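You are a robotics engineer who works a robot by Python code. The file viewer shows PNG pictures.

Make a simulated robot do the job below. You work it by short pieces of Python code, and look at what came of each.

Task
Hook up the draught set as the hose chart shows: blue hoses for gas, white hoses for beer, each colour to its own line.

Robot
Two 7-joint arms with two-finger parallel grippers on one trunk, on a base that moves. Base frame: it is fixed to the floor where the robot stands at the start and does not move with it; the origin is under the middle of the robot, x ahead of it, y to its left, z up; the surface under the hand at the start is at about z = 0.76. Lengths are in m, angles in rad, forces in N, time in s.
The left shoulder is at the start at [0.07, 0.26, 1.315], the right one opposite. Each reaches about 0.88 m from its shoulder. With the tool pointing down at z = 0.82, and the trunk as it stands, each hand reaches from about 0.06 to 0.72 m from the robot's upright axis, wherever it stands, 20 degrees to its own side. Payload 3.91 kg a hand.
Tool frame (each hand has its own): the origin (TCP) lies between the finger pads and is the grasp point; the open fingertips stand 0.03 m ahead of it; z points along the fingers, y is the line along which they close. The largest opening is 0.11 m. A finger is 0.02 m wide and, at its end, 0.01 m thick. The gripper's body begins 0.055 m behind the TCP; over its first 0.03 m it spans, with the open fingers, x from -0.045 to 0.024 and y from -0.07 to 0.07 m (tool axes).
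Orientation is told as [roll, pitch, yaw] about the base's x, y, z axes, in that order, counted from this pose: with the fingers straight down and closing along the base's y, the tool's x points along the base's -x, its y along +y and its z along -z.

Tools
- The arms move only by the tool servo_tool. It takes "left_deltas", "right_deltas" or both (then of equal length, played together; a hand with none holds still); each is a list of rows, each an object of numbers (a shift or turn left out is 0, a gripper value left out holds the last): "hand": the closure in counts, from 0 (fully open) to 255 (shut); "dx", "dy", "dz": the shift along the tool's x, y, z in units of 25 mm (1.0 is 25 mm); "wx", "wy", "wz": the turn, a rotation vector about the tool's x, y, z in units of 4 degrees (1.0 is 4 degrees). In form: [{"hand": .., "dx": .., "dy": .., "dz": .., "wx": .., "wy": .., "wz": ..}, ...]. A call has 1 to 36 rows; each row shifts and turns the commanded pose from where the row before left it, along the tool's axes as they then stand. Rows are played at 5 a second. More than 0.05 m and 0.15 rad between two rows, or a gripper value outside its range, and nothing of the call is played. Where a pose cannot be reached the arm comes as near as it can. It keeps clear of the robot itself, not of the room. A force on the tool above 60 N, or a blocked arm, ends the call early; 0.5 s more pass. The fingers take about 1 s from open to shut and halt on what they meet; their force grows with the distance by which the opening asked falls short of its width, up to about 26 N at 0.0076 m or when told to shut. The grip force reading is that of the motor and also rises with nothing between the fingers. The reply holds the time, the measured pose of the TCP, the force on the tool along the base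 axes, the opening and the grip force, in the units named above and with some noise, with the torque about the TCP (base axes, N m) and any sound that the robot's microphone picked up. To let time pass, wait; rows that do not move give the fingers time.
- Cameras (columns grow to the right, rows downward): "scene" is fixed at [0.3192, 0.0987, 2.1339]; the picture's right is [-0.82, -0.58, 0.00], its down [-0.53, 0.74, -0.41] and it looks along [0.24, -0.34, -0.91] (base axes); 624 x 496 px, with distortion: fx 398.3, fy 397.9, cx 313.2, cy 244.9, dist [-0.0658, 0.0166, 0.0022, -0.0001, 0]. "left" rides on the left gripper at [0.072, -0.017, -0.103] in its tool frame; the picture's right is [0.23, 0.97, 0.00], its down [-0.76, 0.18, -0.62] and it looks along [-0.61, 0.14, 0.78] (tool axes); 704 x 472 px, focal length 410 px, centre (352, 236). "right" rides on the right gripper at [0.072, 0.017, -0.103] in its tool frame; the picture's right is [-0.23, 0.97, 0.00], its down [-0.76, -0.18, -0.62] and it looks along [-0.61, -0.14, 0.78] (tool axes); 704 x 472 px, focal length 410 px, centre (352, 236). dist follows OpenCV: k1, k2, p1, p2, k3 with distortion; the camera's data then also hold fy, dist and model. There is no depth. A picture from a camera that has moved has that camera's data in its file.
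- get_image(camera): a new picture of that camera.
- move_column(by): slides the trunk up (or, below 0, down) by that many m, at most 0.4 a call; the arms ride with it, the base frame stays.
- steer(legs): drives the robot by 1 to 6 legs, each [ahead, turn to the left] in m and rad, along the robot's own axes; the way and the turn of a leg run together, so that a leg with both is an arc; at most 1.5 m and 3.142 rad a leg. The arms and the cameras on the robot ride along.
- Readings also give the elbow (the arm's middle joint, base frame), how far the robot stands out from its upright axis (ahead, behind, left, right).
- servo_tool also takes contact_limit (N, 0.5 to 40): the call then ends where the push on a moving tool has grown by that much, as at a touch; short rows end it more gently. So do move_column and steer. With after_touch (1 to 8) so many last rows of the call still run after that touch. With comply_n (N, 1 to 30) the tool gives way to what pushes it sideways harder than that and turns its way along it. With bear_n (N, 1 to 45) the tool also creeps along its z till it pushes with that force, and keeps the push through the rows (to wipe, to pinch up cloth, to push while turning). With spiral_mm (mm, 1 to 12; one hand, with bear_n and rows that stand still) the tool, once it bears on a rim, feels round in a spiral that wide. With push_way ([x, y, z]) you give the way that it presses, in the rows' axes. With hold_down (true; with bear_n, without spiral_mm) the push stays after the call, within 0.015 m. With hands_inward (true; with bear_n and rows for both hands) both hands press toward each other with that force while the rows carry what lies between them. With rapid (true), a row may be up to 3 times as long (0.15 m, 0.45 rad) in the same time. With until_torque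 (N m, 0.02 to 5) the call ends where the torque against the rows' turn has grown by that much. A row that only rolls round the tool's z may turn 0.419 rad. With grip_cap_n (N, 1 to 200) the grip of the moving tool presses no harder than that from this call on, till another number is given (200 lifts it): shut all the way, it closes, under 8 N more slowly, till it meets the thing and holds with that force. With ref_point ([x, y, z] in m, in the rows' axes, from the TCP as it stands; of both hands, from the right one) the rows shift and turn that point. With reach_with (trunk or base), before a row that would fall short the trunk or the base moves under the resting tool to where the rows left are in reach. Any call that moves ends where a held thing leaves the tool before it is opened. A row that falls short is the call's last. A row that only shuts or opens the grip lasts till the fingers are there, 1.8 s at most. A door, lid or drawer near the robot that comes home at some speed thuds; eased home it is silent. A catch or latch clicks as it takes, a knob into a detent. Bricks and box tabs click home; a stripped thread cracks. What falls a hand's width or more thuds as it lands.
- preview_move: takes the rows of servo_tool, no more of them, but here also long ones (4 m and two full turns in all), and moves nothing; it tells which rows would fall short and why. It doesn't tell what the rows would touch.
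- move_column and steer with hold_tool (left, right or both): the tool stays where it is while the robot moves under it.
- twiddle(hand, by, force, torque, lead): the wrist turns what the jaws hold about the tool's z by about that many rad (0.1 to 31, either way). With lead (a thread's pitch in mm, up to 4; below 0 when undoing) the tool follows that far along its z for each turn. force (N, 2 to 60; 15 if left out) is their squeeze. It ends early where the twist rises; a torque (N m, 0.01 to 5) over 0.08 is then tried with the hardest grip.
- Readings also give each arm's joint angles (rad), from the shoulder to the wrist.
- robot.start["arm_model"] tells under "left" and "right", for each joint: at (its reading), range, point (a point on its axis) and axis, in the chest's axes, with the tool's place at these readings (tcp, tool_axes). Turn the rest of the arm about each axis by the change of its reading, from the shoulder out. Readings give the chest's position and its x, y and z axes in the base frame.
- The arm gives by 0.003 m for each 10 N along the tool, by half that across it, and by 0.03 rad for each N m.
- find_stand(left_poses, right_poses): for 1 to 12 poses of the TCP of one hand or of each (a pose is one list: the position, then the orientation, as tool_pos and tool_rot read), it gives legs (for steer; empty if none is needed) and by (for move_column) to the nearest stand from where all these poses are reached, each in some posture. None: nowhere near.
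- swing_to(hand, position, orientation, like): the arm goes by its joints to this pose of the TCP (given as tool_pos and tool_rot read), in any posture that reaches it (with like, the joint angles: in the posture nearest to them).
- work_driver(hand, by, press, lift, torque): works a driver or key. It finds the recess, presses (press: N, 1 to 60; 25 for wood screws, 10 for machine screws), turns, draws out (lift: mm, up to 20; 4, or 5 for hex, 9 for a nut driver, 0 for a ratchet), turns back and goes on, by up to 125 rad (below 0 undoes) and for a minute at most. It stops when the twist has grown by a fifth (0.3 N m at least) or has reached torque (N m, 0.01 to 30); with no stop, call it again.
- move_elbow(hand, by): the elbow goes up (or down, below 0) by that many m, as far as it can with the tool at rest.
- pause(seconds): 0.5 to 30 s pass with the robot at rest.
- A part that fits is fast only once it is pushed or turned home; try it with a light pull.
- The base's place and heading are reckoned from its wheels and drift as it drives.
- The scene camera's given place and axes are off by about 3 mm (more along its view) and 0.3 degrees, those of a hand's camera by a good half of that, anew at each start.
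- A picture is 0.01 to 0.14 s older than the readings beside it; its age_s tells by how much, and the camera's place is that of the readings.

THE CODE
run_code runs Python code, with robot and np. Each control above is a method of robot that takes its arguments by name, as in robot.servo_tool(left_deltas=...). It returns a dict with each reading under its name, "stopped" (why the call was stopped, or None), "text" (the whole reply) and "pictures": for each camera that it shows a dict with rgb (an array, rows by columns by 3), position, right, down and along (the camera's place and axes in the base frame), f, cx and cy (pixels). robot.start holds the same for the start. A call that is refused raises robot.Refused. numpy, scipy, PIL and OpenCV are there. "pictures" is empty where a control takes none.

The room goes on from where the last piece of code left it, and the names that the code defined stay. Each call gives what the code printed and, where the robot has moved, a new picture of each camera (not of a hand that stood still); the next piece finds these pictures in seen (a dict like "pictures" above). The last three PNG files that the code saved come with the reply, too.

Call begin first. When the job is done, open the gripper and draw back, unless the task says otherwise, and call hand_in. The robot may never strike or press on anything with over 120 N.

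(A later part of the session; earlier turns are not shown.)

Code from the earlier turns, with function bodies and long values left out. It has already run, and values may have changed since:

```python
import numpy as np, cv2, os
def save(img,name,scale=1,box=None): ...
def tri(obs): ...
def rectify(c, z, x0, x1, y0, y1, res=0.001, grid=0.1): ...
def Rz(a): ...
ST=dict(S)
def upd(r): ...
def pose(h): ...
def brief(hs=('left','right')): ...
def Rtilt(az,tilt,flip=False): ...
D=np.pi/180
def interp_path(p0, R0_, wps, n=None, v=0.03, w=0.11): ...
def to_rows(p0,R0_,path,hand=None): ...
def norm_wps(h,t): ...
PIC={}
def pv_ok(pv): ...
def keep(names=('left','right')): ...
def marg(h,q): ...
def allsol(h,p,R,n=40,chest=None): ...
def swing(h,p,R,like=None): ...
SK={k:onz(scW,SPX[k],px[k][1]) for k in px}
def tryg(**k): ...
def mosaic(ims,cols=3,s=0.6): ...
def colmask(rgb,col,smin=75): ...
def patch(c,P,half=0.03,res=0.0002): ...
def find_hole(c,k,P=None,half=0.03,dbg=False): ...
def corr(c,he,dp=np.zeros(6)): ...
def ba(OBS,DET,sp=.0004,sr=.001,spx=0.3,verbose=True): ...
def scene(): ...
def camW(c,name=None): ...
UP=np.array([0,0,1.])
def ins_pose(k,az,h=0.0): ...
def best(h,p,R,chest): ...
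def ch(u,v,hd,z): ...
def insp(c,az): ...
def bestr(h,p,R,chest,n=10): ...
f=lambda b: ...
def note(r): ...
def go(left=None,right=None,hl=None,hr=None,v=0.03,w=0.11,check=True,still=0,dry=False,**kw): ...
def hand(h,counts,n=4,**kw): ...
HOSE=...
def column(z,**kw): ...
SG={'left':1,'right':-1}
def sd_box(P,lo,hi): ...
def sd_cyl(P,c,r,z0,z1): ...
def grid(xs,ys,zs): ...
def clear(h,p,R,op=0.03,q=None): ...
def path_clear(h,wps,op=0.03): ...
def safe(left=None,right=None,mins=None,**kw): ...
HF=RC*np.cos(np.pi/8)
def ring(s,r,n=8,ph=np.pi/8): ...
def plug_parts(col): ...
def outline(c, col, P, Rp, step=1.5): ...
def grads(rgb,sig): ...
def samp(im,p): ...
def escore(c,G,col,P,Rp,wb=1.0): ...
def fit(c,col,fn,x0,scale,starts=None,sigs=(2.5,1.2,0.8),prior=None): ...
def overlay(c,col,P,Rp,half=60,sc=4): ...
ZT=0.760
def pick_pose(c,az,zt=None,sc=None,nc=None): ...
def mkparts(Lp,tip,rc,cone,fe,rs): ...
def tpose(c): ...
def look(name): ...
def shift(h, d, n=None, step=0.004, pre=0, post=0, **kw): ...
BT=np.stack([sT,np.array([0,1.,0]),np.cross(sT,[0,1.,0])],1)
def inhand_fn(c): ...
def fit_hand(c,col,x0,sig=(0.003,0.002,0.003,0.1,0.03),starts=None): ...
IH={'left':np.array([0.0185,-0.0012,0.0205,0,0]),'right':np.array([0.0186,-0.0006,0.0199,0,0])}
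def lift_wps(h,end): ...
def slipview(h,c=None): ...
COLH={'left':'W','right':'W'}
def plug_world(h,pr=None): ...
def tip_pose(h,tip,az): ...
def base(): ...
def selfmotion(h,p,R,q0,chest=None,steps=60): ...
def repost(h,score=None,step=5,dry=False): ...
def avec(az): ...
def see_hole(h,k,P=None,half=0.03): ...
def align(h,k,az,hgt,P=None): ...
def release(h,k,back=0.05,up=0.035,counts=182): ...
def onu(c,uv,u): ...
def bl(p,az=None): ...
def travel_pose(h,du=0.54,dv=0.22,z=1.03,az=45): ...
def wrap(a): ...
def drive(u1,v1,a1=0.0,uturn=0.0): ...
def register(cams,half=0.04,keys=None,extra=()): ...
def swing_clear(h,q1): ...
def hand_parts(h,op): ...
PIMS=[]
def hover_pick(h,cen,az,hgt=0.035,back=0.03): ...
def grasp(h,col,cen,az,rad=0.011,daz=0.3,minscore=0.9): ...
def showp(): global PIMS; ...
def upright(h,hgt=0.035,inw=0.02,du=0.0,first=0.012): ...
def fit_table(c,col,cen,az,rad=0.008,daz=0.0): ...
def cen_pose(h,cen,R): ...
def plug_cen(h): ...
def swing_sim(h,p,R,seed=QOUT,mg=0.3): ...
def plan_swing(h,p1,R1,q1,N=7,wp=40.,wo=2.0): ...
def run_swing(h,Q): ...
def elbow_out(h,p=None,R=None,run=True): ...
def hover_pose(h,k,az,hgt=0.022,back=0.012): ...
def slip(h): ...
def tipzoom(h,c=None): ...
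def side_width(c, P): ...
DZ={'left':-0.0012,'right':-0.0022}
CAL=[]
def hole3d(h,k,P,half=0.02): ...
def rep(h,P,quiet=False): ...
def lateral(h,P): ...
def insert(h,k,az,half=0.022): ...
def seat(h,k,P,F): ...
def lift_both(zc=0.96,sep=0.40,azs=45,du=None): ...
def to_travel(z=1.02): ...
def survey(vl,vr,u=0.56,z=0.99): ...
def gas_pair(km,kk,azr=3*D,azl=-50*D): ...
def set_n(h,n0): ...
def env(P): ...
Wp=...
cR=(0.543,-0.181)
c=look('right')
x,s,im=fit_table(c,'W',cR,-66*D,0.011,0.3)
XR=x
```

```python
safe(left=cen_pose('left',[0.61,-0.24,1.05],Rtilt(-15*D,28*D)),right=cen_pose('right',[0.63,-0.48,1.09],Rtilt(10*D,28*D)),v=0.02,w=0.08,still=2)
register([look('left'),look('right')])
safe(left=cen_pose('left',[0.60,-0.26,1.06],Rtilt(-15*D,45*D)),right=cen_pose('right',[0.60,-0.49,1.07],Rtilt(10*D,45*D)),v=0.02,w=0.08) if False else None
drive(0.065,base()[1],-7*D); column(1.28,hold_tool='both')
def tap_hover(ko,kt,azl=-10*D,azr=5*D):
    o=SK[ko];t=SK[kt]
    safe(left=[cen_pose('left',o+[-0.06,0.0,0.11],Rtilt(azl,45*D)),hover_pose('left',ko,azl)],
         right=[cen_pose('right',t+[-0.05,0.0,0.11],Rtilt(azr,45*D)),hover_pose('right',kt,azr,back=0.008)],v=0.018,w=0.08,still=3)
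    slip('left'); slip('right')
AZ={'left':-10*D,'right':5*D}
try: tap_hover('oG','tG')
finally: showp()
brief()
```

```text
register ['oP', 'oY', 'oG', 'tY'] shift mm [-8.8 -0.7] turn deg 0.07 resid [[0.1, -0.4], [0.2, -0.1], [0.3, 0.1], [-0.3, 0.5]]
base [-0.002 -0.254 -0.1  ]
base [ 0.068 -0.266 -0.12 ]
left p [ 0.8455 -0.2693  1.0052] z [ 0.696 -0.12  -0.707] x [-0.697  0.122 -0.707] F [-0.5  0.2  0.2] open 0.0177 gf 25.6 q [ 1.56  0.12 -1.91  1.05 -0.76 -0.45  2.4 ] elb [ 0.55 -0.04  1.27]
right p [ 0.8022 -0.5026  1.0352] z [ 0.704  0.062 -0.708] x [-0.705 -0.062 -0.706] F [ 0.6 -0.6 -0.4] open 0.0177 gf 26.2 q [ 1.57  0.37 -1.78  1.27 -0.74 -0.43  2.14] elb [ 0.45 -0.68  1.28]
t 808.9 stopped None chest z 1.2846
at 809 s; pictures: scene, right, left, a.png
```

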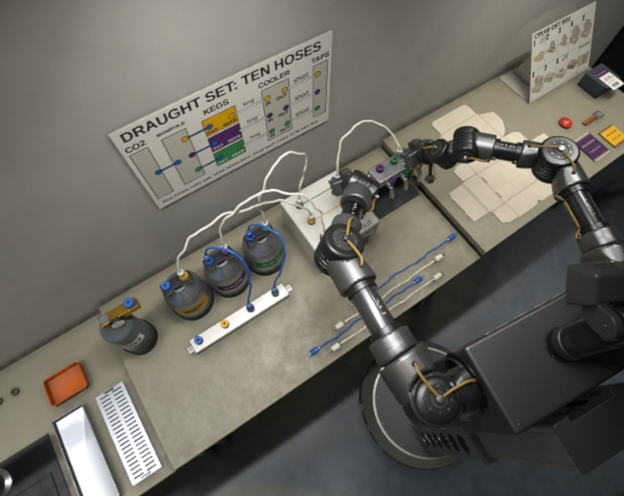

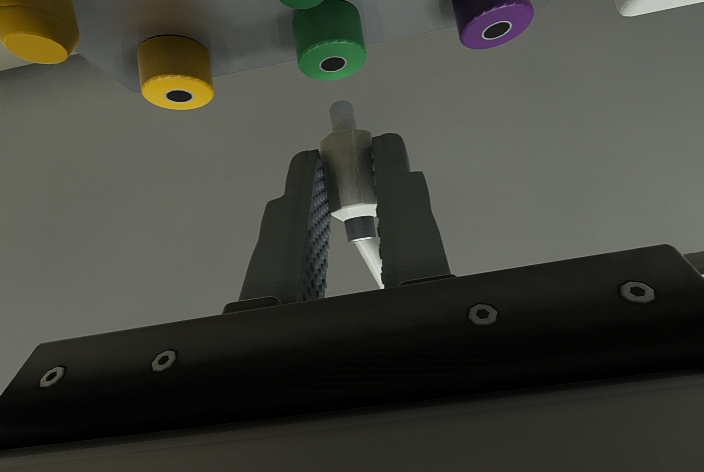

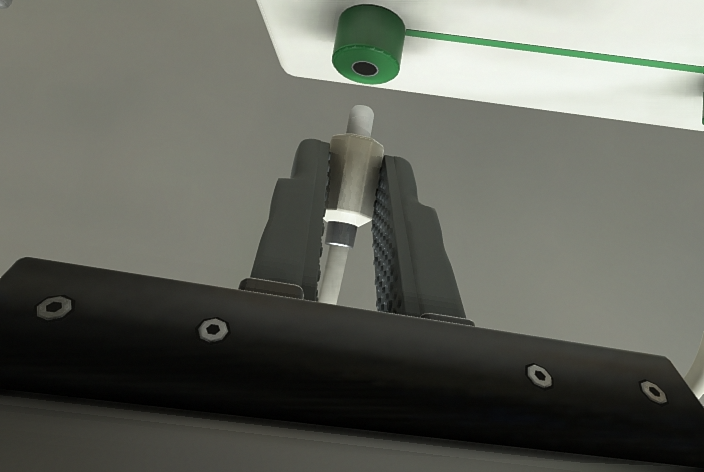

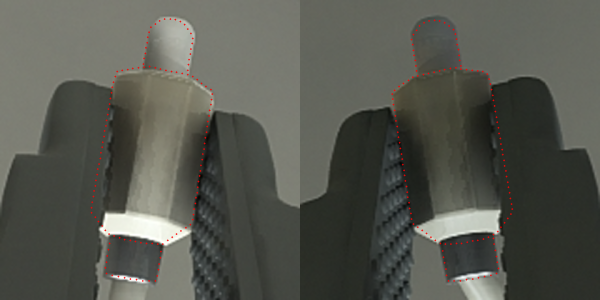

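```python
def tap_insert(ko,kt):
    ok,P=insert('right',kt,AZ['right'])
    if not ok: return
    release('right',kt,back=0.05,up=0.055)
    ok,P=insert('left',ko,AZ['left'])
    if ok: release('left',ko,back=0.05,up=0.05)
try: tap_insert('oG','tG')
finally: showp()
```

```text
tG size [ 1.9 -1.1 -1.1] z [ 3.9 -1.2 -2.2] q 0.94 off 0.04 tip-hole [-11.8   0.6  23.6]
tG size [ 2.2 -0.  -1.6] z [ 3.4 -0.1 -2.2] q 0.94 off 0.05 tip-hole [ 0.  -0.7  7.9]
  >> stopped in row 6 (right hand): the force on the tool changed by as much as was asked; the commanded pose now lies on the row's line, as far along as the tool got
   d [-0.8 -0.6 -1.2] F [-2.2 -0.2 -0.5]
   d [-0.8 -0.7 -2.5] F [-4.  -1.1  2.7]
   d [-0.5  0.3 -2.2] F [-4.3 -1.   3.7]
   d [-0.4 -0.7 -3.2] F [-4.1 -1.2  4.6]
   socket-tip [0.  0.2 0. ] r 14.04 q 0.93
ON THE RIM
tG size [ 2.5  0.7 -0.5] z [ 5.9  0.6 -2.2] q 0.89 off -0.02 tip-hole [0.6 0.2 5.6]
  >> stopped in row 7 (right hand): the force on the tool changed by as much as was asked; the commanded pose now lies on the row's line, as far along as the tool got
   d [-0.9 -1.  -1.2] F [-0.9  0.  -0.3]
   d [-1.2 -0.2 -3.9] F [-2.3  0.5  2.2]
   d [-1.1 -0.2 -4.5] F [-2.   1.2  4.7]
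   socket-tip [-0.1  0.2 -0. ] r 14.05 q 0.98
  >> heard: snap
   push (mm,N) [(-7.2, 5.6), (-7.7, 9.4), (-8.7, 11.0), (-9.3, 12.5), (-12.9, 10.1)]
   pull [(-13.0, 5.0), (-13.1, 2.0), (-12.1, -0.7), (-12.6, -6.7)] HOLDS tG
oG size [ 2.  -1.  -2.9] z [-1.  -0.8 -1.2] q 0.99 off 0.05 tip-hole [-13.    2.4  23.4]
oG size [ 0.5 -0.7 -2.2] z [-1.5 -0.6 -1.2] q 0.98 off -0.02 tip-hole [-0.1  0.1  7.9]
  >> stopped in row 10 (left hand): the force on the tool changed by as much as was asked; the commanded pose now lies on the row's line, as far along as the tool got
   d [-0.1 -0.7 -3.6] F [ 0.2 -0.3  1. ]
   d [ 0.3 -0.5 -3.1] F [ 1.7 -0.9  4.2]
   d [ 0.3 -1.5 -6.6] F [ 2.2 -0.9  4.5]
   socket-tip [-0.1  0.2 -0. ] r 14.05 q 0.99
  >> heard: snap
   push (mm,N) [(-7.0, 6.7), (-8.2, 10.0), (-8.5, 12.2), (-12.8, 9.7)]
   pull [(-11.7, 3.2), (-12.8, -1.3), (-12.4, -5.1)] HOLDS oG
at 867 s; pictures: scene, right, left, a.png
```

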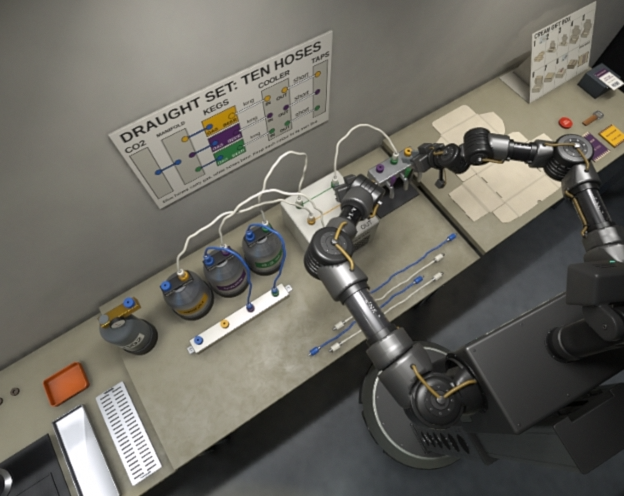

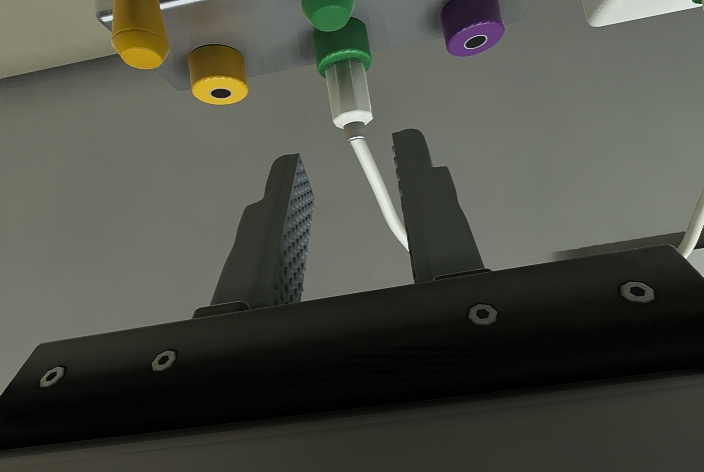

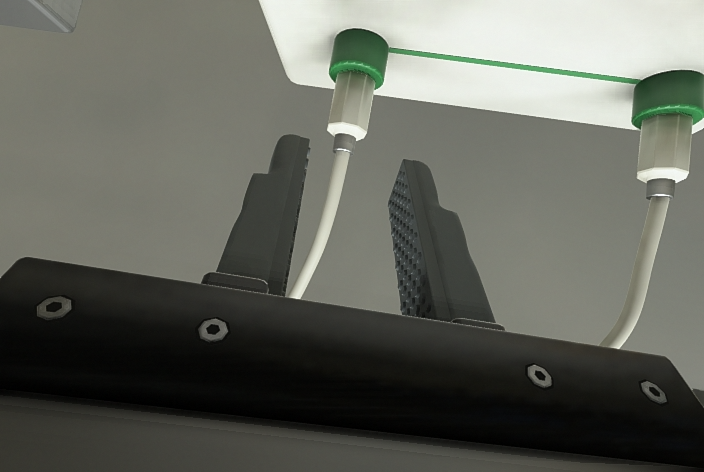

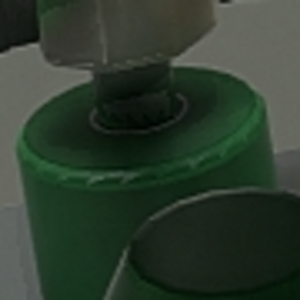

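```python
import inspect
def insert(h,k,az,half=0.022):
    P=SK[k]+UP*DZ[h]; P=hole3d(h,k,P,half)
    if P is None: raise RuntimeError('no hole')
    go(**{h:tip_pose(h,P+UP*0.008,az)},v=0.005,still=3,check=False)
    for attempt in range(2):
        for i in range(4):
            P2=hole3d(h,k,P,0.016)
            if P2 is not None: P=P2
            d=P-plug_world(h)[0]; tipz=-d[2]; d[2]=0
            if np.linalg.norm(d)<0.0008 or i==3: break
            shift(h,d-UP*(tipz-0.008),n=1,post=3)
        shift(h,d-UP*(tipz-0.004),n=2,post=2)
        r=shift(h,-UP*0.012,step=0.0012,contact_limit=4.0); d,F=rep(h,P)
        for j in range(3):
            if d[2]<-0.0042 or F[2]>5.5: break
            shift(h,np.r_[np.clip(F[:2]*0.00012,-0.0005,0.0005),-0.0025],n=2,post=1); d,F=rep(h,P)
        lat,r,qy=lateral(h,P); print('   socket-tip',(lat*1000).round(1),'r %.2f q %.2f'%(r*1000,qy))
        if d[2]<-0.0032 or (np.linalg.norm(lat)<0.001 and qy>0.7):
            CAL.append((h,k,r,qy)); return seat(h,k,P,F),P
        print('ON THE RIM'); PIMS.append(tipzoom(h,PIC[h]))
        shift(h,UP*(0.008+F[2]*0.0005-d[2]),n=3,post=3)
    return False,P
def grasp(h,col,cen,az,rad=0.011,daz=0.3,minscore=0.9,bias=0.0):
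    B=np.array([bias,0,0])
    c=look(h); x,s,im=fit_table(c,col,cen,az,rad,daz); PIMS.append(im); print(h,'plug',x[:2],round(x[2]/D,1),'score %.2f'%s)
    if s<minscore: raise RuntimeError('poor fit')
    p,R=pick_pose(x[:2],x[2]); safe(**{h:(p+UP*0.013,R),('hl' if h=='left' else 'hr'):190},v=0.012,w=0.06,still=3,mins=dict(body=0.002))
    c=look(h); x,s,im=fit_table(c,col,x[:2],x[2],0.002); print(h,'plug',x[:2],round(x[2]/D,1),'score %.2f'%s)
    if s<minscore: PIMS.append(im); raise RuntimeError('poor fit')
    p,R=pick_pose(x[:2],x[2]); go(**{h:(p+B+UP*0.007,R)},v=0.005,still=2,contact_limit=4.0)
    r=shift(h,-UP*0.014,step=0.0012,contact_limit=3.0)
    c=look(h); dz=pose(h)[0][2]-p[2]; print('touch dz mm %.1f'%(dz*1000),r['stopped'] is not None)
    if r['stopped'] is None or dz>0.0022: raise RuntimeError('no clean touch')
    shift(h,UP*0.0008,n=1)
    if bias: shift(h,-B,n=2,post=1)
    hand(h,255,3)
    c=look(h); x,s,im=fit_table(c,col,x[:2],x[2],0.003); p,R=c['pose']
    loc=BT.T@R.T@(np.array([x[0],x[1],ZT+HF])-p); ax=BT.T@R.T@Rz(x[2])[:,0]
    cam=BT.T@R.T@(c['position']-p); n0=0.25*loc[2]+0.75*0.0201; loc2=cam+(loc-cam)*(n0-cam[2])/(loc[2]-cam[2])
    IH[h]=np.r_[loc2,0,0]; COLH[h]=col; PIMS.append(im)
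    print('in hand',loc2,ax,'opening',ST[h+'_opening'],'score %.2f'%s)
    if not 0.0165<ST[h+'_opening']<0.019: raise RuntimeError('odd opening')
def slant(u1,v1,a1):
    u,v,a=base(); hd=np.arctan2(v1-v,u1-u); dist=np.hypot(v1-v,u1-u)
    if abs(hd)>np.pi/2: hd=wrap(hd+np.pi); dist=-dist
    assert abs(hd)<40*D
    r=note(upd(robot.steer(legs=[[0,float(wrap(hd-a))],[float(dist),0],[0,float(wrap(a1-hd))]]))); print('base',np.round(base(),3),r['stopped'])
safe(left=[([0.70,-0.27,1.06],Rtilt(-10*D,45*D)),([0.58,-0.22,1.04],Rtilt(-30*D,45*D))],right=[([0.70,-0.51,1.08],Rtilt(5*D,45*D)),([0.58,-0.55,1.04],Rtilt(20*D,45*D))])
column(1.33)
slant(-0.045,-0.212,0.0)
safe(left=([0.56,-0.16,1.05],Rtilt(-25*D,25*D)),right=([0.60,-0.46,1.06],Rtilt(10*D,25*D)),still=2)
register([look('left'),look('right')])
cL,cR=HOSE['W6']
try:
    safe(left=([0.47,0.08,0.95],Rtilt(-60*D,10*D)),right=([0.47,-0.44,0.96],Rtilt(60*D,10*D)))
    hover_pick('right',cR,-89*D); brief(('right',))
    grasp('right','W',cR,-89*D)
    upright('right')
    hover_pick('left',cL,91*D); brief(('left',))
    grasp('left','W',cL,91*D,bias=-0.002)
finally: showp()
```

```text
base [-0.045 -0.209  0.016] None
register ['oP', 'oY', 'tP'] shift mm [1.9 2. ] turn deg 0.11 resid [[0.1, -0.5], [-0.1, -0.2], [0.0, 0.6]]
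base [-0.044 -0.207  0.016]
right p [ 0.4264 -0.4236  0.8251] z [ 0.013 -0.706 -0.708] x [ 0.01  -0.708  0.706] F [0.4 0.7 0.1] open 0.0318 gf 0.0 q [ 1.26 -0.18 -2.49  1.11 -1.46 -0.04  1.46] elb [ 0.37 -0.38  1.19]
t 883.4 stopped None chest z 1.3272
right plug [ 0.4324 -0.4362] -95.0 score 1.16
right plug [ 0.4328 -0.4344] -88.6 score 1.42
  >> stopped in row 10 (right hand): the force on the tool changed by as much as was asked; the commanded pose now lies on the row's line, as far along as the tool got
touch dz mm -2.0 True
in hand [ 0.0202 -0.0007  0.02  ] [ 1.     -0.003   0.0012] opening 0.0177 score 1.08
left p [ 0.4203 -0.0007  0.8234] z [-0.004  0.704 -0.71 ] x [-0.013  0.71   0.704] F [-0.1 -0.  -0.7] open 0.0319 gf 0.1 q [ 1.25 -0.23 -2.5   1.05 -1.46 -0.    1.45] elb [ 0.36 -0.05  1.19]
t 897.3 stopped None chest z 1.3286
left plug [0.4206 0.0215] 91.4 score 1.59
left plug [0.4198 0.0216] 92.0 score 1.50
  >> stopped in row 10 (left hand): the force on the tool changed by as much as was asked; the commanded pose now lies on the row's line, as far along as the tool got
touch dz mm -1.3 True
in hand [ 0.0184 -0.0019  0.02  ] [0.9991 0.0414 0.0038] opening 0.0179 score 1.12
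at 905 s; pictures: scene, right, left, a.png
```

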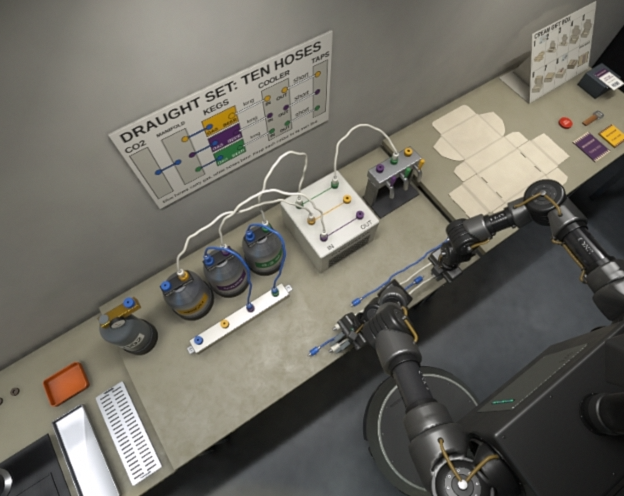

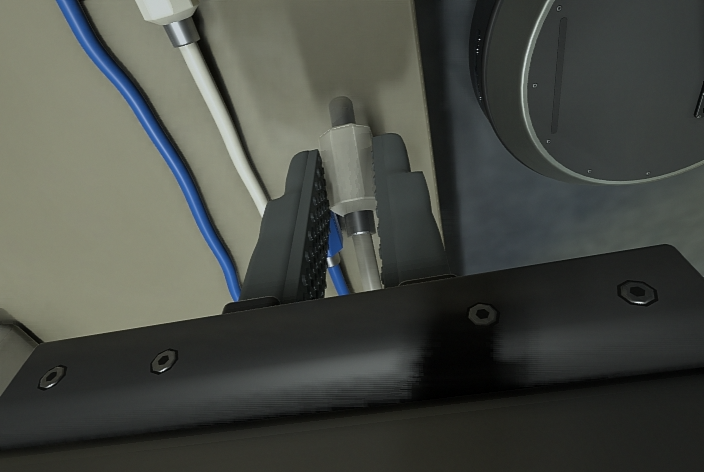

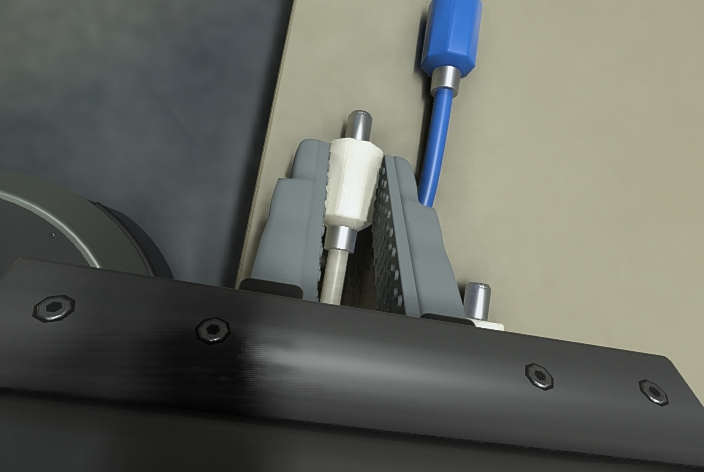

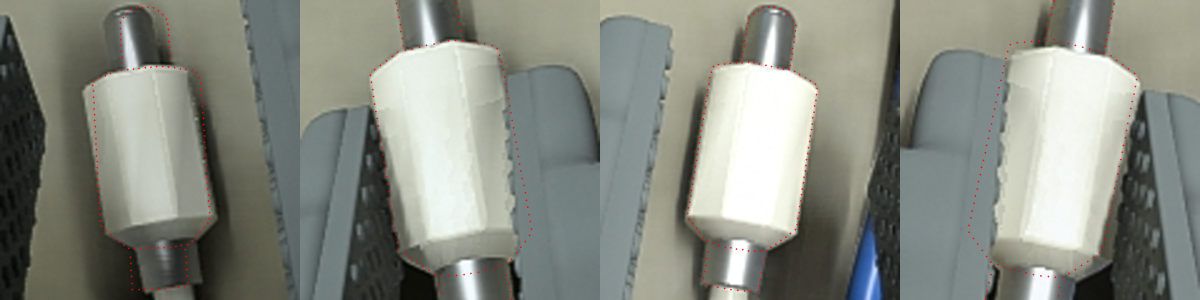

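```python
YC={'left':-0.0012,'right':-0.00065}
def fixy():
    for h in SG: IH[h][1]=YC[h]
fixy(); IH['left'][0]=0.0181
upright('left')
lift_both(0.97,0.27,du=0.50)
a=base()[2]
safe(left=cen_pose('left',bl([0.53,0.13,1.03]),Rtilt(a-30*D,45*D)),right=cen_pose('right',bl([0.53,-0.14,1.04]),Rtilt(a+30*D,45*D)),v=0.02,w=0.08)
slant(0.06,-0.262,-9*D); column(1.30,hold_tool='both')
safe(left=cen_pose('left',[0.63,-0.26,1.04],Rtilt(-15*D,32*D)),right=cen_pose('right',[0.66,-0.53,1.08],Rtilt(5*D,32*D)),v=0.02,w=0.08,still=2)
register([look('left'),look('right')])
AZ={'left':-12*D,'right':5*D}
try: tap_hover('oY','tY',AZ['left'],AZ['right'])
finally: showp()
brief()
```

```text
{'left': array([ 1.35,  0.42, -2.1 ,  1.62, -0.96, -0.24,  1.21]), 'right': array([ 1.36,  0.43, -2.12,  1.62, -0.95, -0.22,  1.17])}
base [ 0.057 -0.264 -0.158] None
PREVIEW: left hand would fall short: row 6, 7 (row 6: joint 5, 7 at its end (1 is at the shoulder); short by 0.004 m and 0.035 rad; the last pose is in reach with the trunk moved by -0.05 m; with reach_with the robot looks for a place from which the rows are in reach)
Traceback (most recent call last):
  File "code88", line 11, in <module>
    safe(left=cen_pose('left',[0.63,-0.26,1.04],Rtilt(-15*D,32*D)),right=cen_pose('right',[0.66,-0.53,1.08],Rtilt(5*D,32*D)),v=0.02,w=0.08,still=2)
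    ~~~~^^^^^^^^^^^^^^^^^^^^^^^^^^^^^^^^^^^^^^^^^^^^^^^^^^^^^^^^^^^^^^^^^^^^^^^^^^^^^^^^^^^^^^^^^^^^^^^^^^^^^^^^^^^^^^^^^^^^^^^^^^^^^^^^^^^^^^^^^^^
  File "code22", line 54, in safe
    return go(left=left,right=right,**kw)
  File "code20", line 17, in go
    print('PREVIEW:',pv['text']); raise RuntimeError('would fall short')
                                  ^^^^^^^^^^^^^^^^^^^^^^^^^^^^^^^^^^^^^^
RuntimeError: would fall short
at 919 s; pictures: scene, right, left
```

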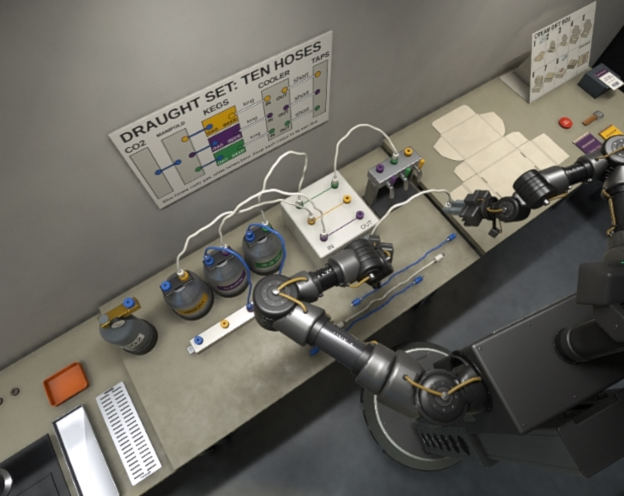

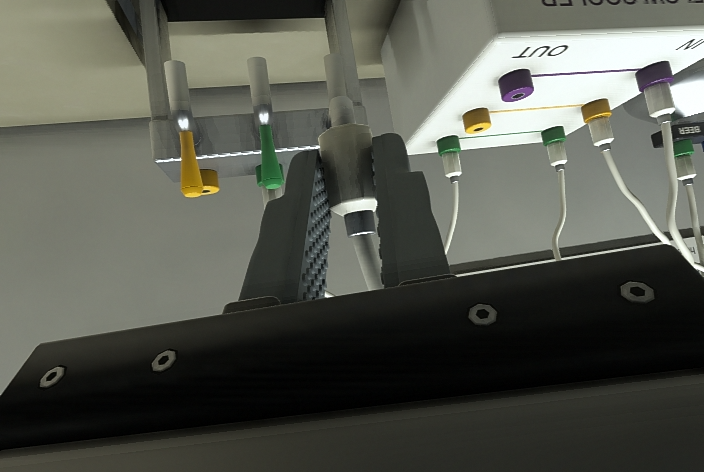

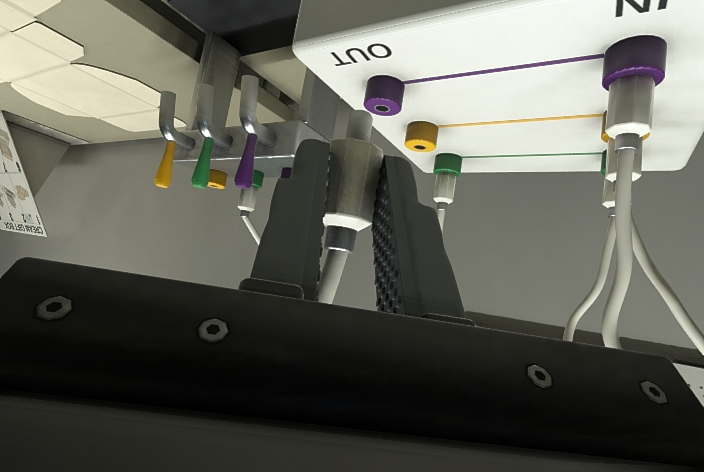

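```python
register([look('left'),look('right')])
AZ={'left':-22*D,'right':5*D}
try: tap_hover('oY','tY',AZ['left'],AZ['right'])
finally: showp()
brief()
```

```text
register ['oP', 'oY'] shift mm [ 1.2 -2.1] turn deg -0.33 resid [[0.1, 0.1], [-0.2, 0.0]]
base [ 0.058 -0.266 -0.164]
left p [ 0.7722 -0.2632  1.0054] z [ 0.653 -0.266 -0.709] x [-0.657  0.266 -0.706] F [-0.1 -0.3 -0.2] open 0.0179 gf 26.0 q [ 1.48  0.38 -1.79  1.48 -0.72 -0.62  2.23] elb [0.54 0.03 1.27]
right p [ 0.8038 -0.5654  1.0359] z [ 0.706  0.065 -0.705] x [-0.703 -0.058 -0.709] F [ 0.4 -1.  -1.1] open 0.0177 gf 26.1 q [ 1.52  0.4  -1.76  1.17 -0.65 -0.33  1.98] elb [ 0.42 -0.71  1.28]
t 923.3 stopped None chest z 1.302
at 923 s; pictures: scene, right, left, a.png
```

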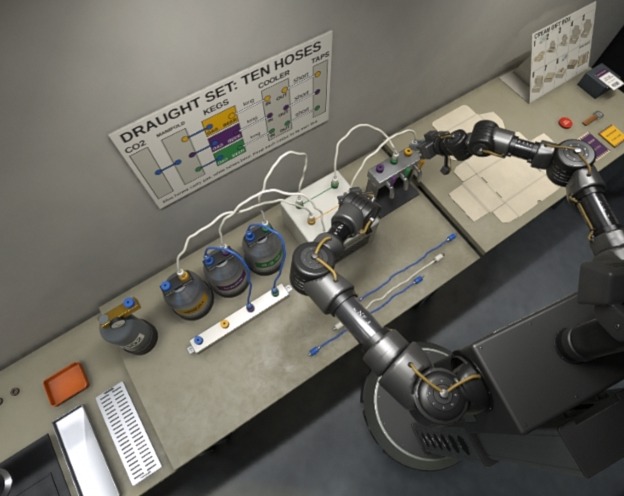

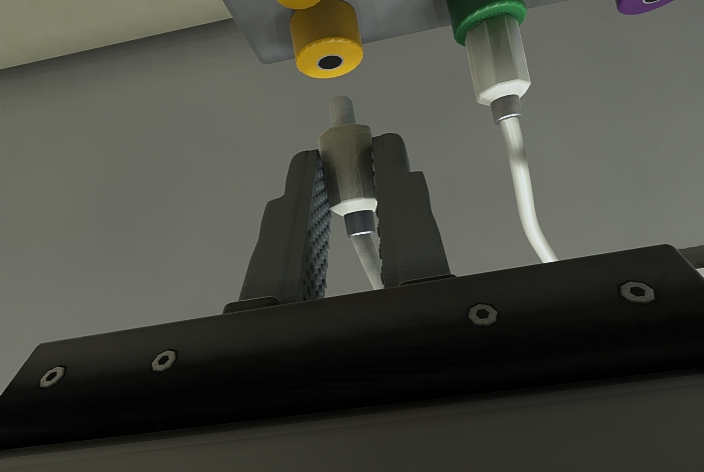

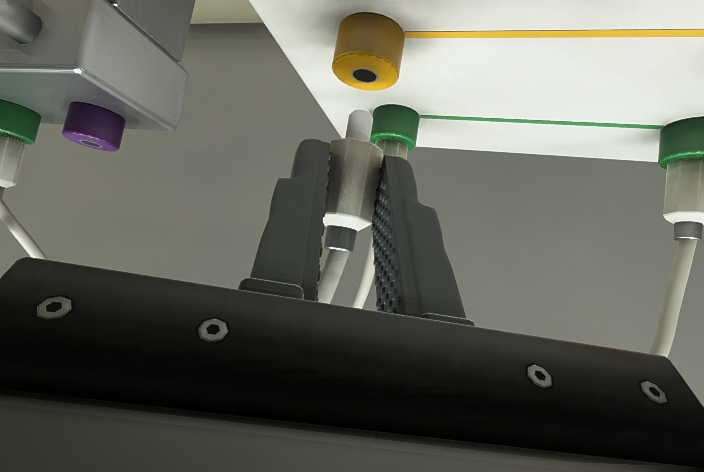

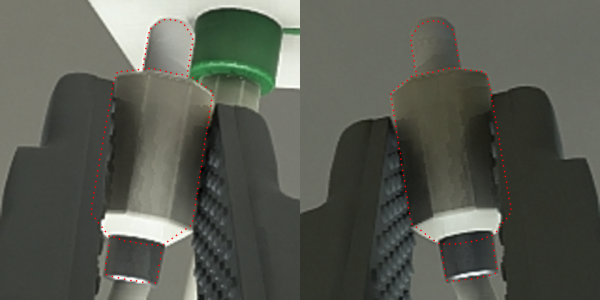

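```python
column(1.27,hold_tool='both')
try: tap_insert('oY','tY')
finally: showp()
```

```text
tY size [ 5.1  0.3 -3. ] z [ 3.8  0.3 -2.2] q 0.89 off -0.03 tip-hole [-14.    1.7  24.5]
tY size [ 6.  -0.8 -1.3] z [ 7.7 -0.9 -2.2] q 0.95 off -0.05 tip-hole [-0.5 -0.2  7.7]
  >> stopped in row 6 (right hand): the force on the tool changed by as much as was asked; the commanded pose now lies on the row's line, as far along as the tool got
   d [-0.5  0.2 -1.5] F [-1.7 -0.  -0.8]
   d [-2.   1.4 -2.6] F [-1.1 -0.3  2.2]
   d [-2.1 -0.  -3.1] F [-0.2 -0.4  4.5]
   d [-2.   0.7 -6.5] F [-0.  -0.5  4.9]
   socket-tip [1.1 0.1 0. ] r 13.94 q 0.85
  >> heard: snap
   push (mm,N) [(-7.1, 8.5), (-8.6, 11.5), (-10.3, 9.1)]
   pull [(-11.6, 2.8), (-9.9, -1.5), (-10.8, -6.7)] HOLDS tY
oY size [ 3.5 -0.4 -1. ] z [ 3.8 -0.5 -1.2] q 0.99 off 0.04 tip-hole [-15.1   5.4  23.4]
oY size [ 4.1 -1.4 -2.5] z [ 1.6 -0.7 -1.2] q 0.98 off 0.01 tip-hole [ 0.3 -0.6  7.3]
  >> stopped in row 7 (left hand): the force on the tool changed by as much as was asked; the commanded pose now lies on the row's line, as far along as the tool got
   d [-0.8 -0.7 -0.8] F [-0.3  0.2 -0.3]
   d [ 0.2  0.1 -2.1] F [-1.   0.4  2.4]
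   d [-2.  -1.4 -3.5] F [-1.2 -0.9  3.8]
   d [-1.3 -0.8 -7.3] F [0.  0.3 4.9]
   socket-tip [0.8 0.1 0. ] r 13.97 q 0.99
  >> heard: snap
   push (mm,N) [(-6.8, 8.7), (-8.5, 11.8), (-11.3, 9.2)]
   pull [(-11.6, 2.9), (-11.8, 0.3), (-11.4, -4.5)] HOLDS oY
at 968 s; pictures: scene, right, left
```

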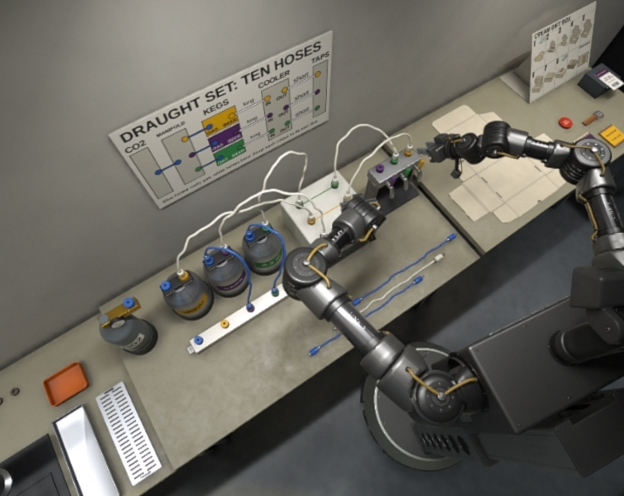

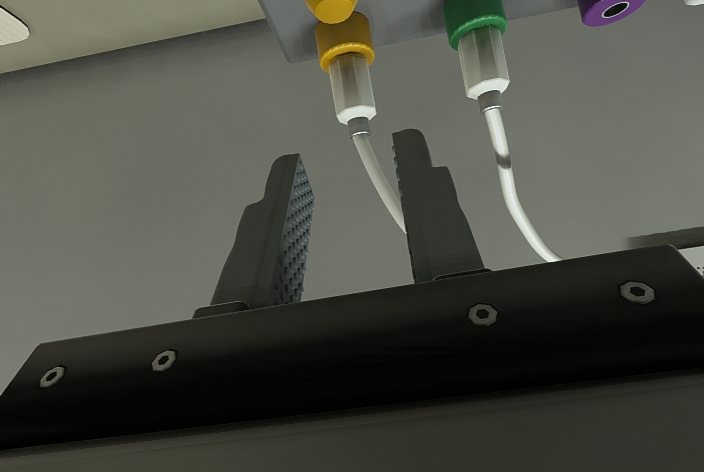

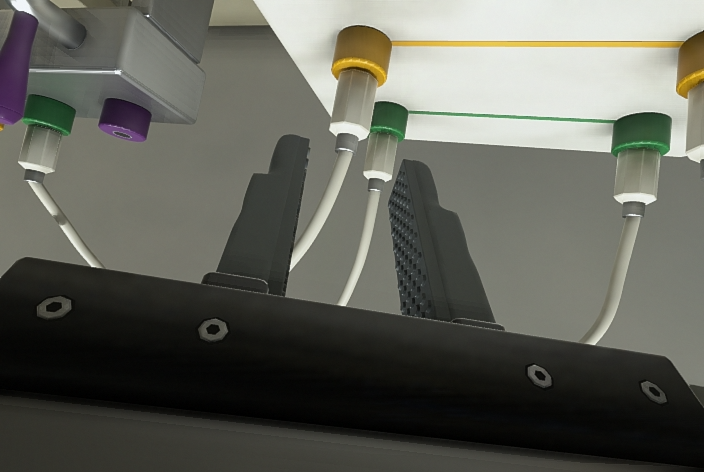

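```python
safe(left=[([0.66,-0.25,1.05],Rtilt(-25*D,45*D)),([0.58,-0.20,1.03],Rtilt(-35*D,45*D))],right=[([0.70,-0.57,1.08],Rtilt(5*D,45*D)),([0.58,-0.57,1.04],Rtilt(20*D,45*D))])
column(1.33)
note(upd(robot.steer(legs=[[-0.06,0],[0,float(-base()[2])]]))); print(base())
safe(left=([0.57,-0.18,1.04],Rtilt(-30*D,27*D)),right=([0.62,-0.47,1.06],Rtilt(10*D,25*D)),still=2)
register([look('left'),look('right')])
cL,cR=HOSE['W5']
try:
    safe(left=([0.50,0.03,0.95],Rtilt(-60*D,10*D)),right=([0.50,-0.49,0.96],Rtilt(60*D,10*D)))
    hover_pick('right',cR,-88*D); brief(('right',))
    grasp('right','W',cR,-88*D)
    upright('right')
    hover_pick('left',cL,91*D); brief(('left',))
    grasp('left','W',cL,91*D,bias=0.003); fixy()
finally: showp()
```

```text
(np.float64(0.00040800059914221365), np.float64(-0.2557176194959621), np.float64(8.471098670864707e-05))
register ['oP', 'oP', 'tP'] shift mm [-1.7  2.3] turn deg 0.05 resid [[-2.4, 1.0], [1.3, -0.8], [0.6, -0.3]]
base [-0.001 -0.253  0.001]
right p [ 0.4843 -0.4695  0.8234] z [ 0.026 -0.708 -0.705] x [ 0.027 -0.705  0.709] F [0.  0.2 0.6] open 0.0321 gf 0.0 q [ 1.24 -0.19 -2.47  1.   -1.46 -0.07  1.34] elb [ 0.41 -0.42  1.19]
t 983.1 stopped None chest z 1.3301
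right plug [ 0.4865 -0.4857] -88.7 score 1.40
right plug [ 0.4849 -0.4853] -88.7 score 1.38
  >> stopped in row 12 (right hand): the force on the tool changed by as much as was asked; the commanded pose now lies on the row's line, as far along as the tool got
touch dz mm -1.2 True
in hand [ 0.0185 -0.0006  0.0199] [ 1.      0.0049 -0.0011] opening 0.0179 score 1.05
left p [ 0.4757 -0.0562  0.8238] z [-0.014  0.708 -0.706] x [-0.01   0.706  0.708] F [-1.4 -0.2 -0.5] open 0.0319 gf 0.0 q [ 1.23 -0.26 -2.49  0.94 -1.48  0.02  1.37] elb [ 0.4  -0.1   1.18]
t 996.3 stopped None chest z 1.328
left plug [ 0.4731 -0.0277] 91.7 score 1.52
left plug [ 0.4726 -0.0276] 91.3 score 1.48
  >> stopped in row 5 (left hand): the force on the tool changed by as much as was asked; the commanded pose now lies on the row's line, as far along as the tool got
touch dz mm 4.7 True
Traceback (most recent call last):
  File "code91", line 14, in <module>
    grasp('left','W',cL,91*D,bias=0.003); fixy()
    ~~~~~^^^^^^^^^^^^^^^^^^^^^^^^^^^^^^^
  File "code87", line 35, in grasp
    if r['stopped'] is None or dz>0.0022: raise RuntimeError('no clean touch')
                                          ^^^^^^^^^^^^^^^^^^^^^^^^^^^^^^^^^^^^
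RuntimeError: no clean touch
at 1001 s; pictures: scene, right, left, a.png
```

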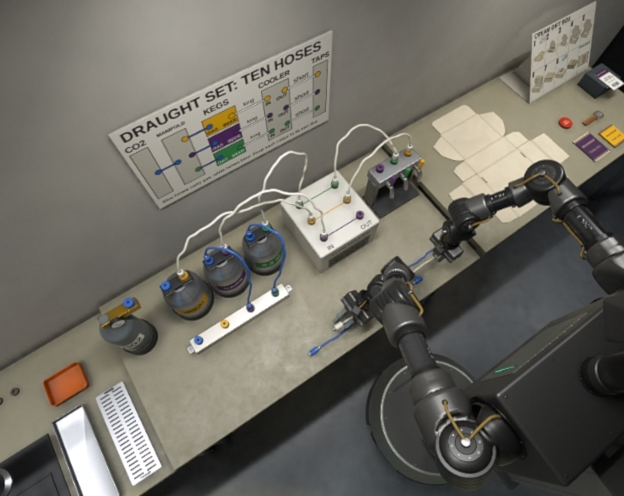

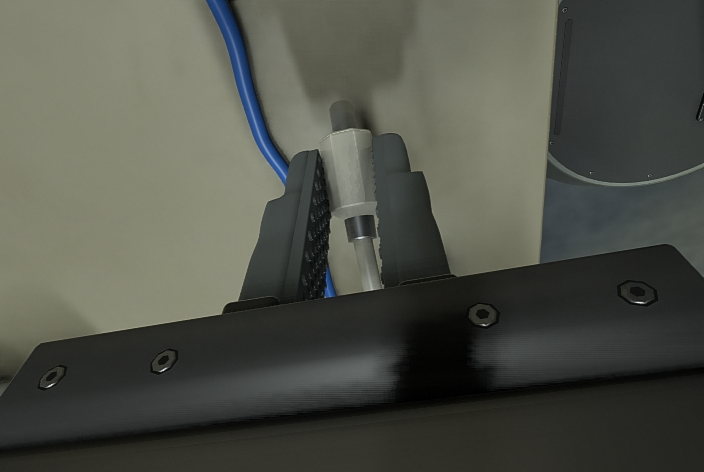

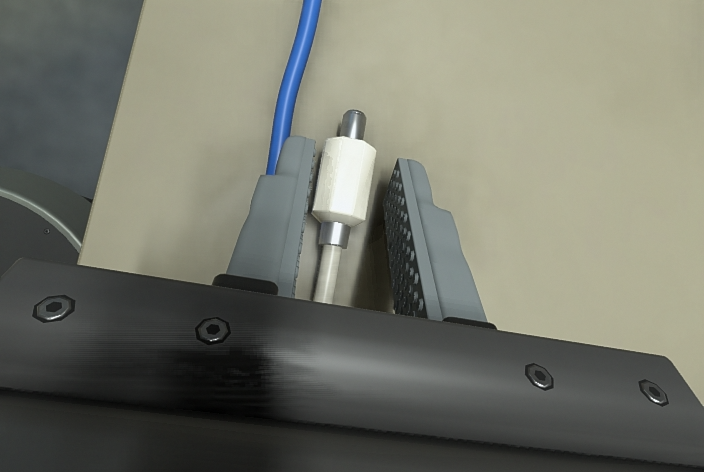

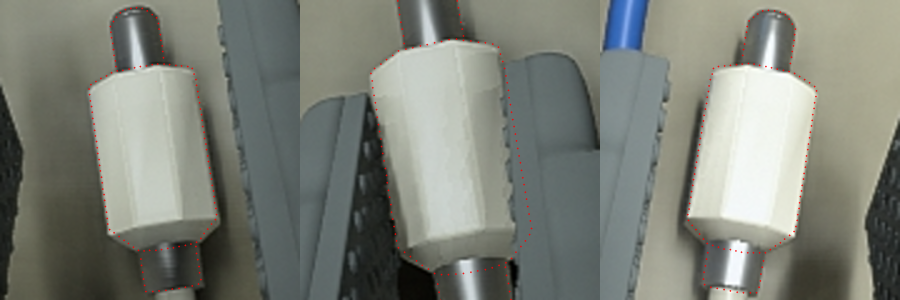

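```python
shift('left',UP*0.002,n=1,post=1)
shift('left',[0.012,0,0],step=0.002,contact_limit=5.0,post=1)
shift('left',[-0.003,0,0],n=1,post=1)
shift('left',UP*0.025,step=0.008,post=2)
try:
    grasp('left','W',(0.482,-0.028),89*D,rad=0.008,bias=0.001); fixy()
finally: showp()
```

```text
left plug [ 0.4838 -0.0271] 91.6 score 1.53
left plug [ 0.4835 -0.0279] 91.3 score 1.44
  >> stopped in row 9 (left hand): the force on the tool changed by as much as was asked; the commanded pose now lies on the row's line, as far along as the tool got
touch dz mm -0.6 True
in hand [ 0.0179 -0.0018  0.02  ] [ 0.9993  0.0375 -0.0023] opening 0.0178 score 1.13
at 1013 s; pictures: scene, left, a.png
```

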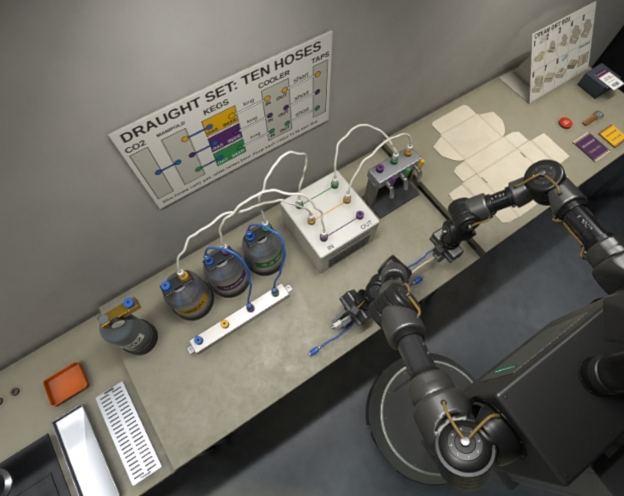

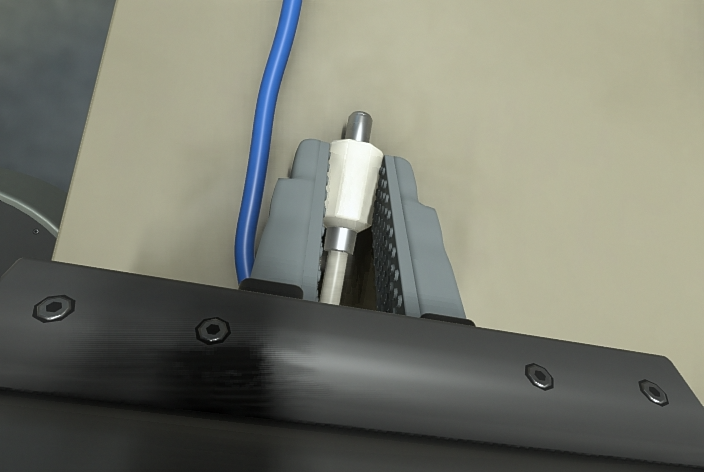

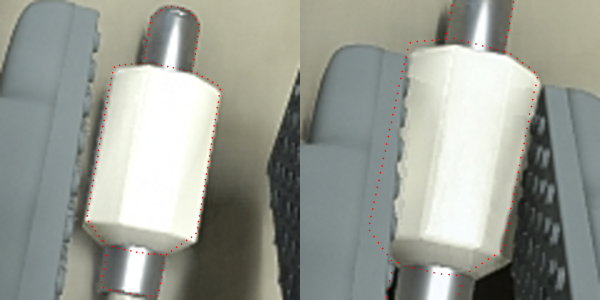

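```python
IH['left'][0]=0.0176
upright('left')
lift_both(0.97,0.27,du=0.53)
a=base()[2]
safe(left=cen_pose('left',bl([0.54,0.11,1.03]),Rtilt(a-30*D,45*D)),right=cen_pose('right',bl([0.56,-0.13,1.05]),Rtilt(a+25*D,45*D)),v=0.02,w=0.08)
drive(0.05,base()[1],-9*D); column(1.28,hold_tool='both')
register([look('left'),look('right')])
AZ={'left':-25*D,'right':8*D}
try: tap_hover('oP','tP',AZ['left'],AZ['right'])
finally: showp()
brief()
```

```text
{'left': array([ 1.37,  0.39, -2.13,  1.56, -0.94, -0.18,  1.18]), 'right': array([ 1.38,  0.41, -2.15,  1.57, -0.92, -0.17,  1.13])}
base [ 0.047 -0.261 -0.152]
register ['oP', 'oP'] shift mm [ 0.7 -0.8] turn deg -0.12 resid [[-1.0, 0.6], [1.0, -0.6]]
base [ 0.047 -0.262 -0.154]
left p [ 0.6991 -0.2645  1.0042] z [ 0.639 -0.297 -0.71 ] x [-0.642  0.303 -0.705] F [ 0.4  0.  -0.1] open 0.0178 gf 25.9 q [ 1.56  0.41 -1.84  1.75 -0.83 -0.71  2.44] elb [0.53 0.05 1.27]
right p [ 0.8022 -0.4376  1.0347] z [ 0.702  0.105 -0.704] x [-0.697 -0.101 -0.71 ] F [-1.  -1.  -0.2] open 0.0179 gf 25.9 q [ 1.57  0.17 -1.81  1.11 -0.7  -0.36  2.13] elb [ 0.45 -0.62  1.28]
t 1029.3 stopped None chest z 1.2842
at 1029 s; pictures: scene, right, left, a.png
```

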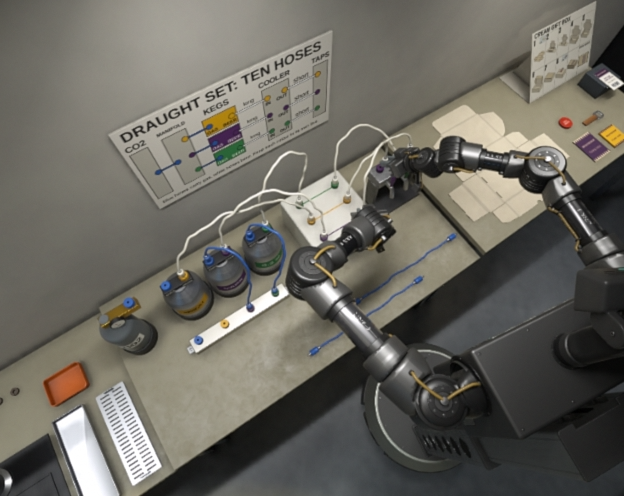

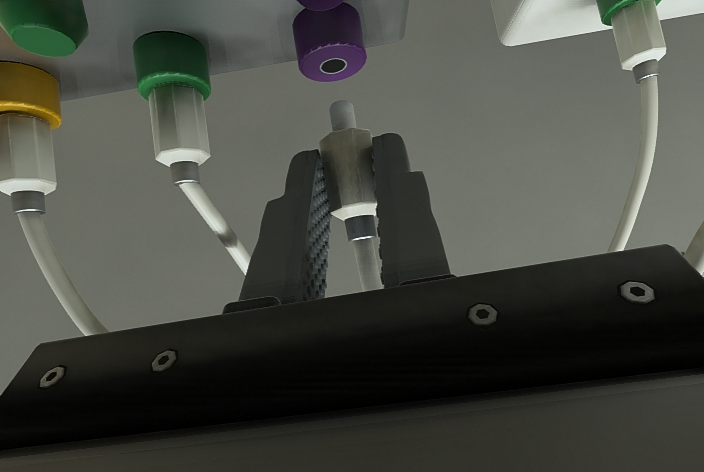

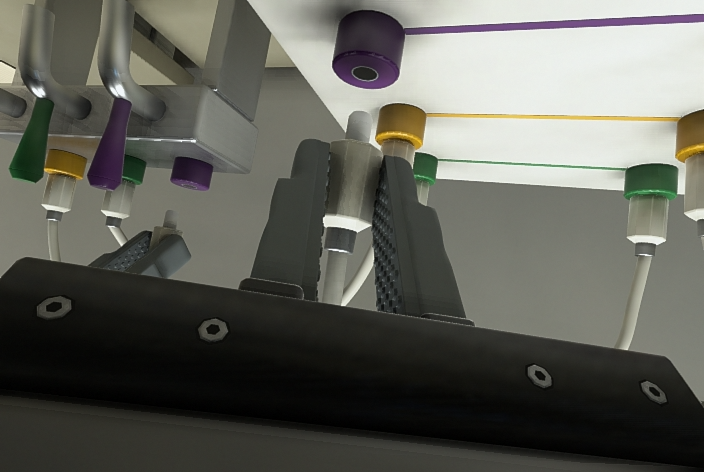

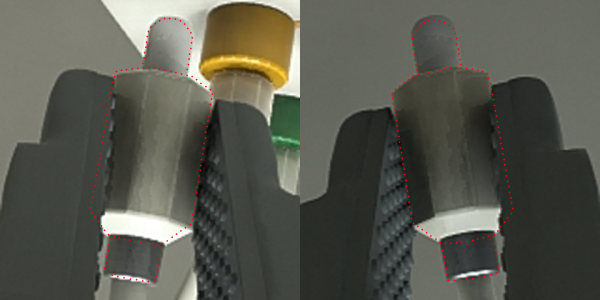

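```python
try: tap_insert('oP','tP')
finally: showp()
```

```text
tP size [ 5.3  1.1 -1.6] z [ 6.4  1.1 -2.2] q 0.91 off -0.08 tip-hole [-13.5  -0.2  23.4]
tP size [ 4.3  0.5 -1.5] z [ 5.6  0.6 -2.2] q 0.86 off -0.11 tip-hole [ 0.3 -1.   8.1]
tP size [ 4.6  0.3 -2.1] z [ 4.8  0.3 -2.2] q 0.94 off -0.05 tip-hole [1.  0.2 8.5]
tP size [ 3.6  1.1 -1.2] z [ 5.6  1.1 -2.2] q 0.93 off -0.06 tip-hole [-0.9 -0.7  8. ]
tP size [ 3.3  1.2 -2.9] z [ 1.9  1.2 -2.2] q 0.94 off -0.06 tip-hole [1.  0.2 7.1]
  >> stopped in row 7 (right hand): the force on the tool changed by as much as was asked; the commanded pose now lies on the row's line, as far along as the tool got
   d [-0.   0.3  0.2] F [-1.  -0.6 -0.8]
   d [0.1 0.3 0.4] F [-2.7  0.5  1.2]
   d [ 0.9  0.  -2.4] F [-2.  -1.5  4. ]
   d [ 0.9 -1.6 -4.8] F [-1.3 -0.5  3.6]
   socket-tip [1.  0.1 0. ] r 13.94 q 0.98
  >> heard: snap
   push (mm,N) [(-4.8, 7.9), (-6.0, 10.8), (-7.9, 12.4), (-11.0, 9.4)]
   pull [(-10.6, 4.1), (-9.6, 2.0), (-11.6, -1.5), (-10.9, -7.5)] HOLDS tP
oP size [ 3.6 -1.2 -2.7] z [ 1.  -0.4 -1.2] q 0.99 off 0.03 tip-hole [-13.4   5.6  24.3]
oP size [  3.3 -13.9 -10.6] z [-13.   -7.1  -1.2] q 0.58 off 1.30 tip-hole [15.1  4.7  7. ]
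hole not seen
hole not seen
hole not seen
   d [-1.3 -1.2 -7.9] F [-2.7 -1.4  0.5]
   socket-tip [ 7.  -0.3  0. ] r 13.42 q 0.64
   push (mm,N) [(-12.3, -0.5), (-13.9, 0.7), (-13.6, 5.5), (-13.4, 10.3), (-12.6, 13.6), (-13.4, 16.7), (-14.0, 20.3), (-13.2, 23.7)]
NO SNAP
at 1077 s; pictures: scene, right, left
```

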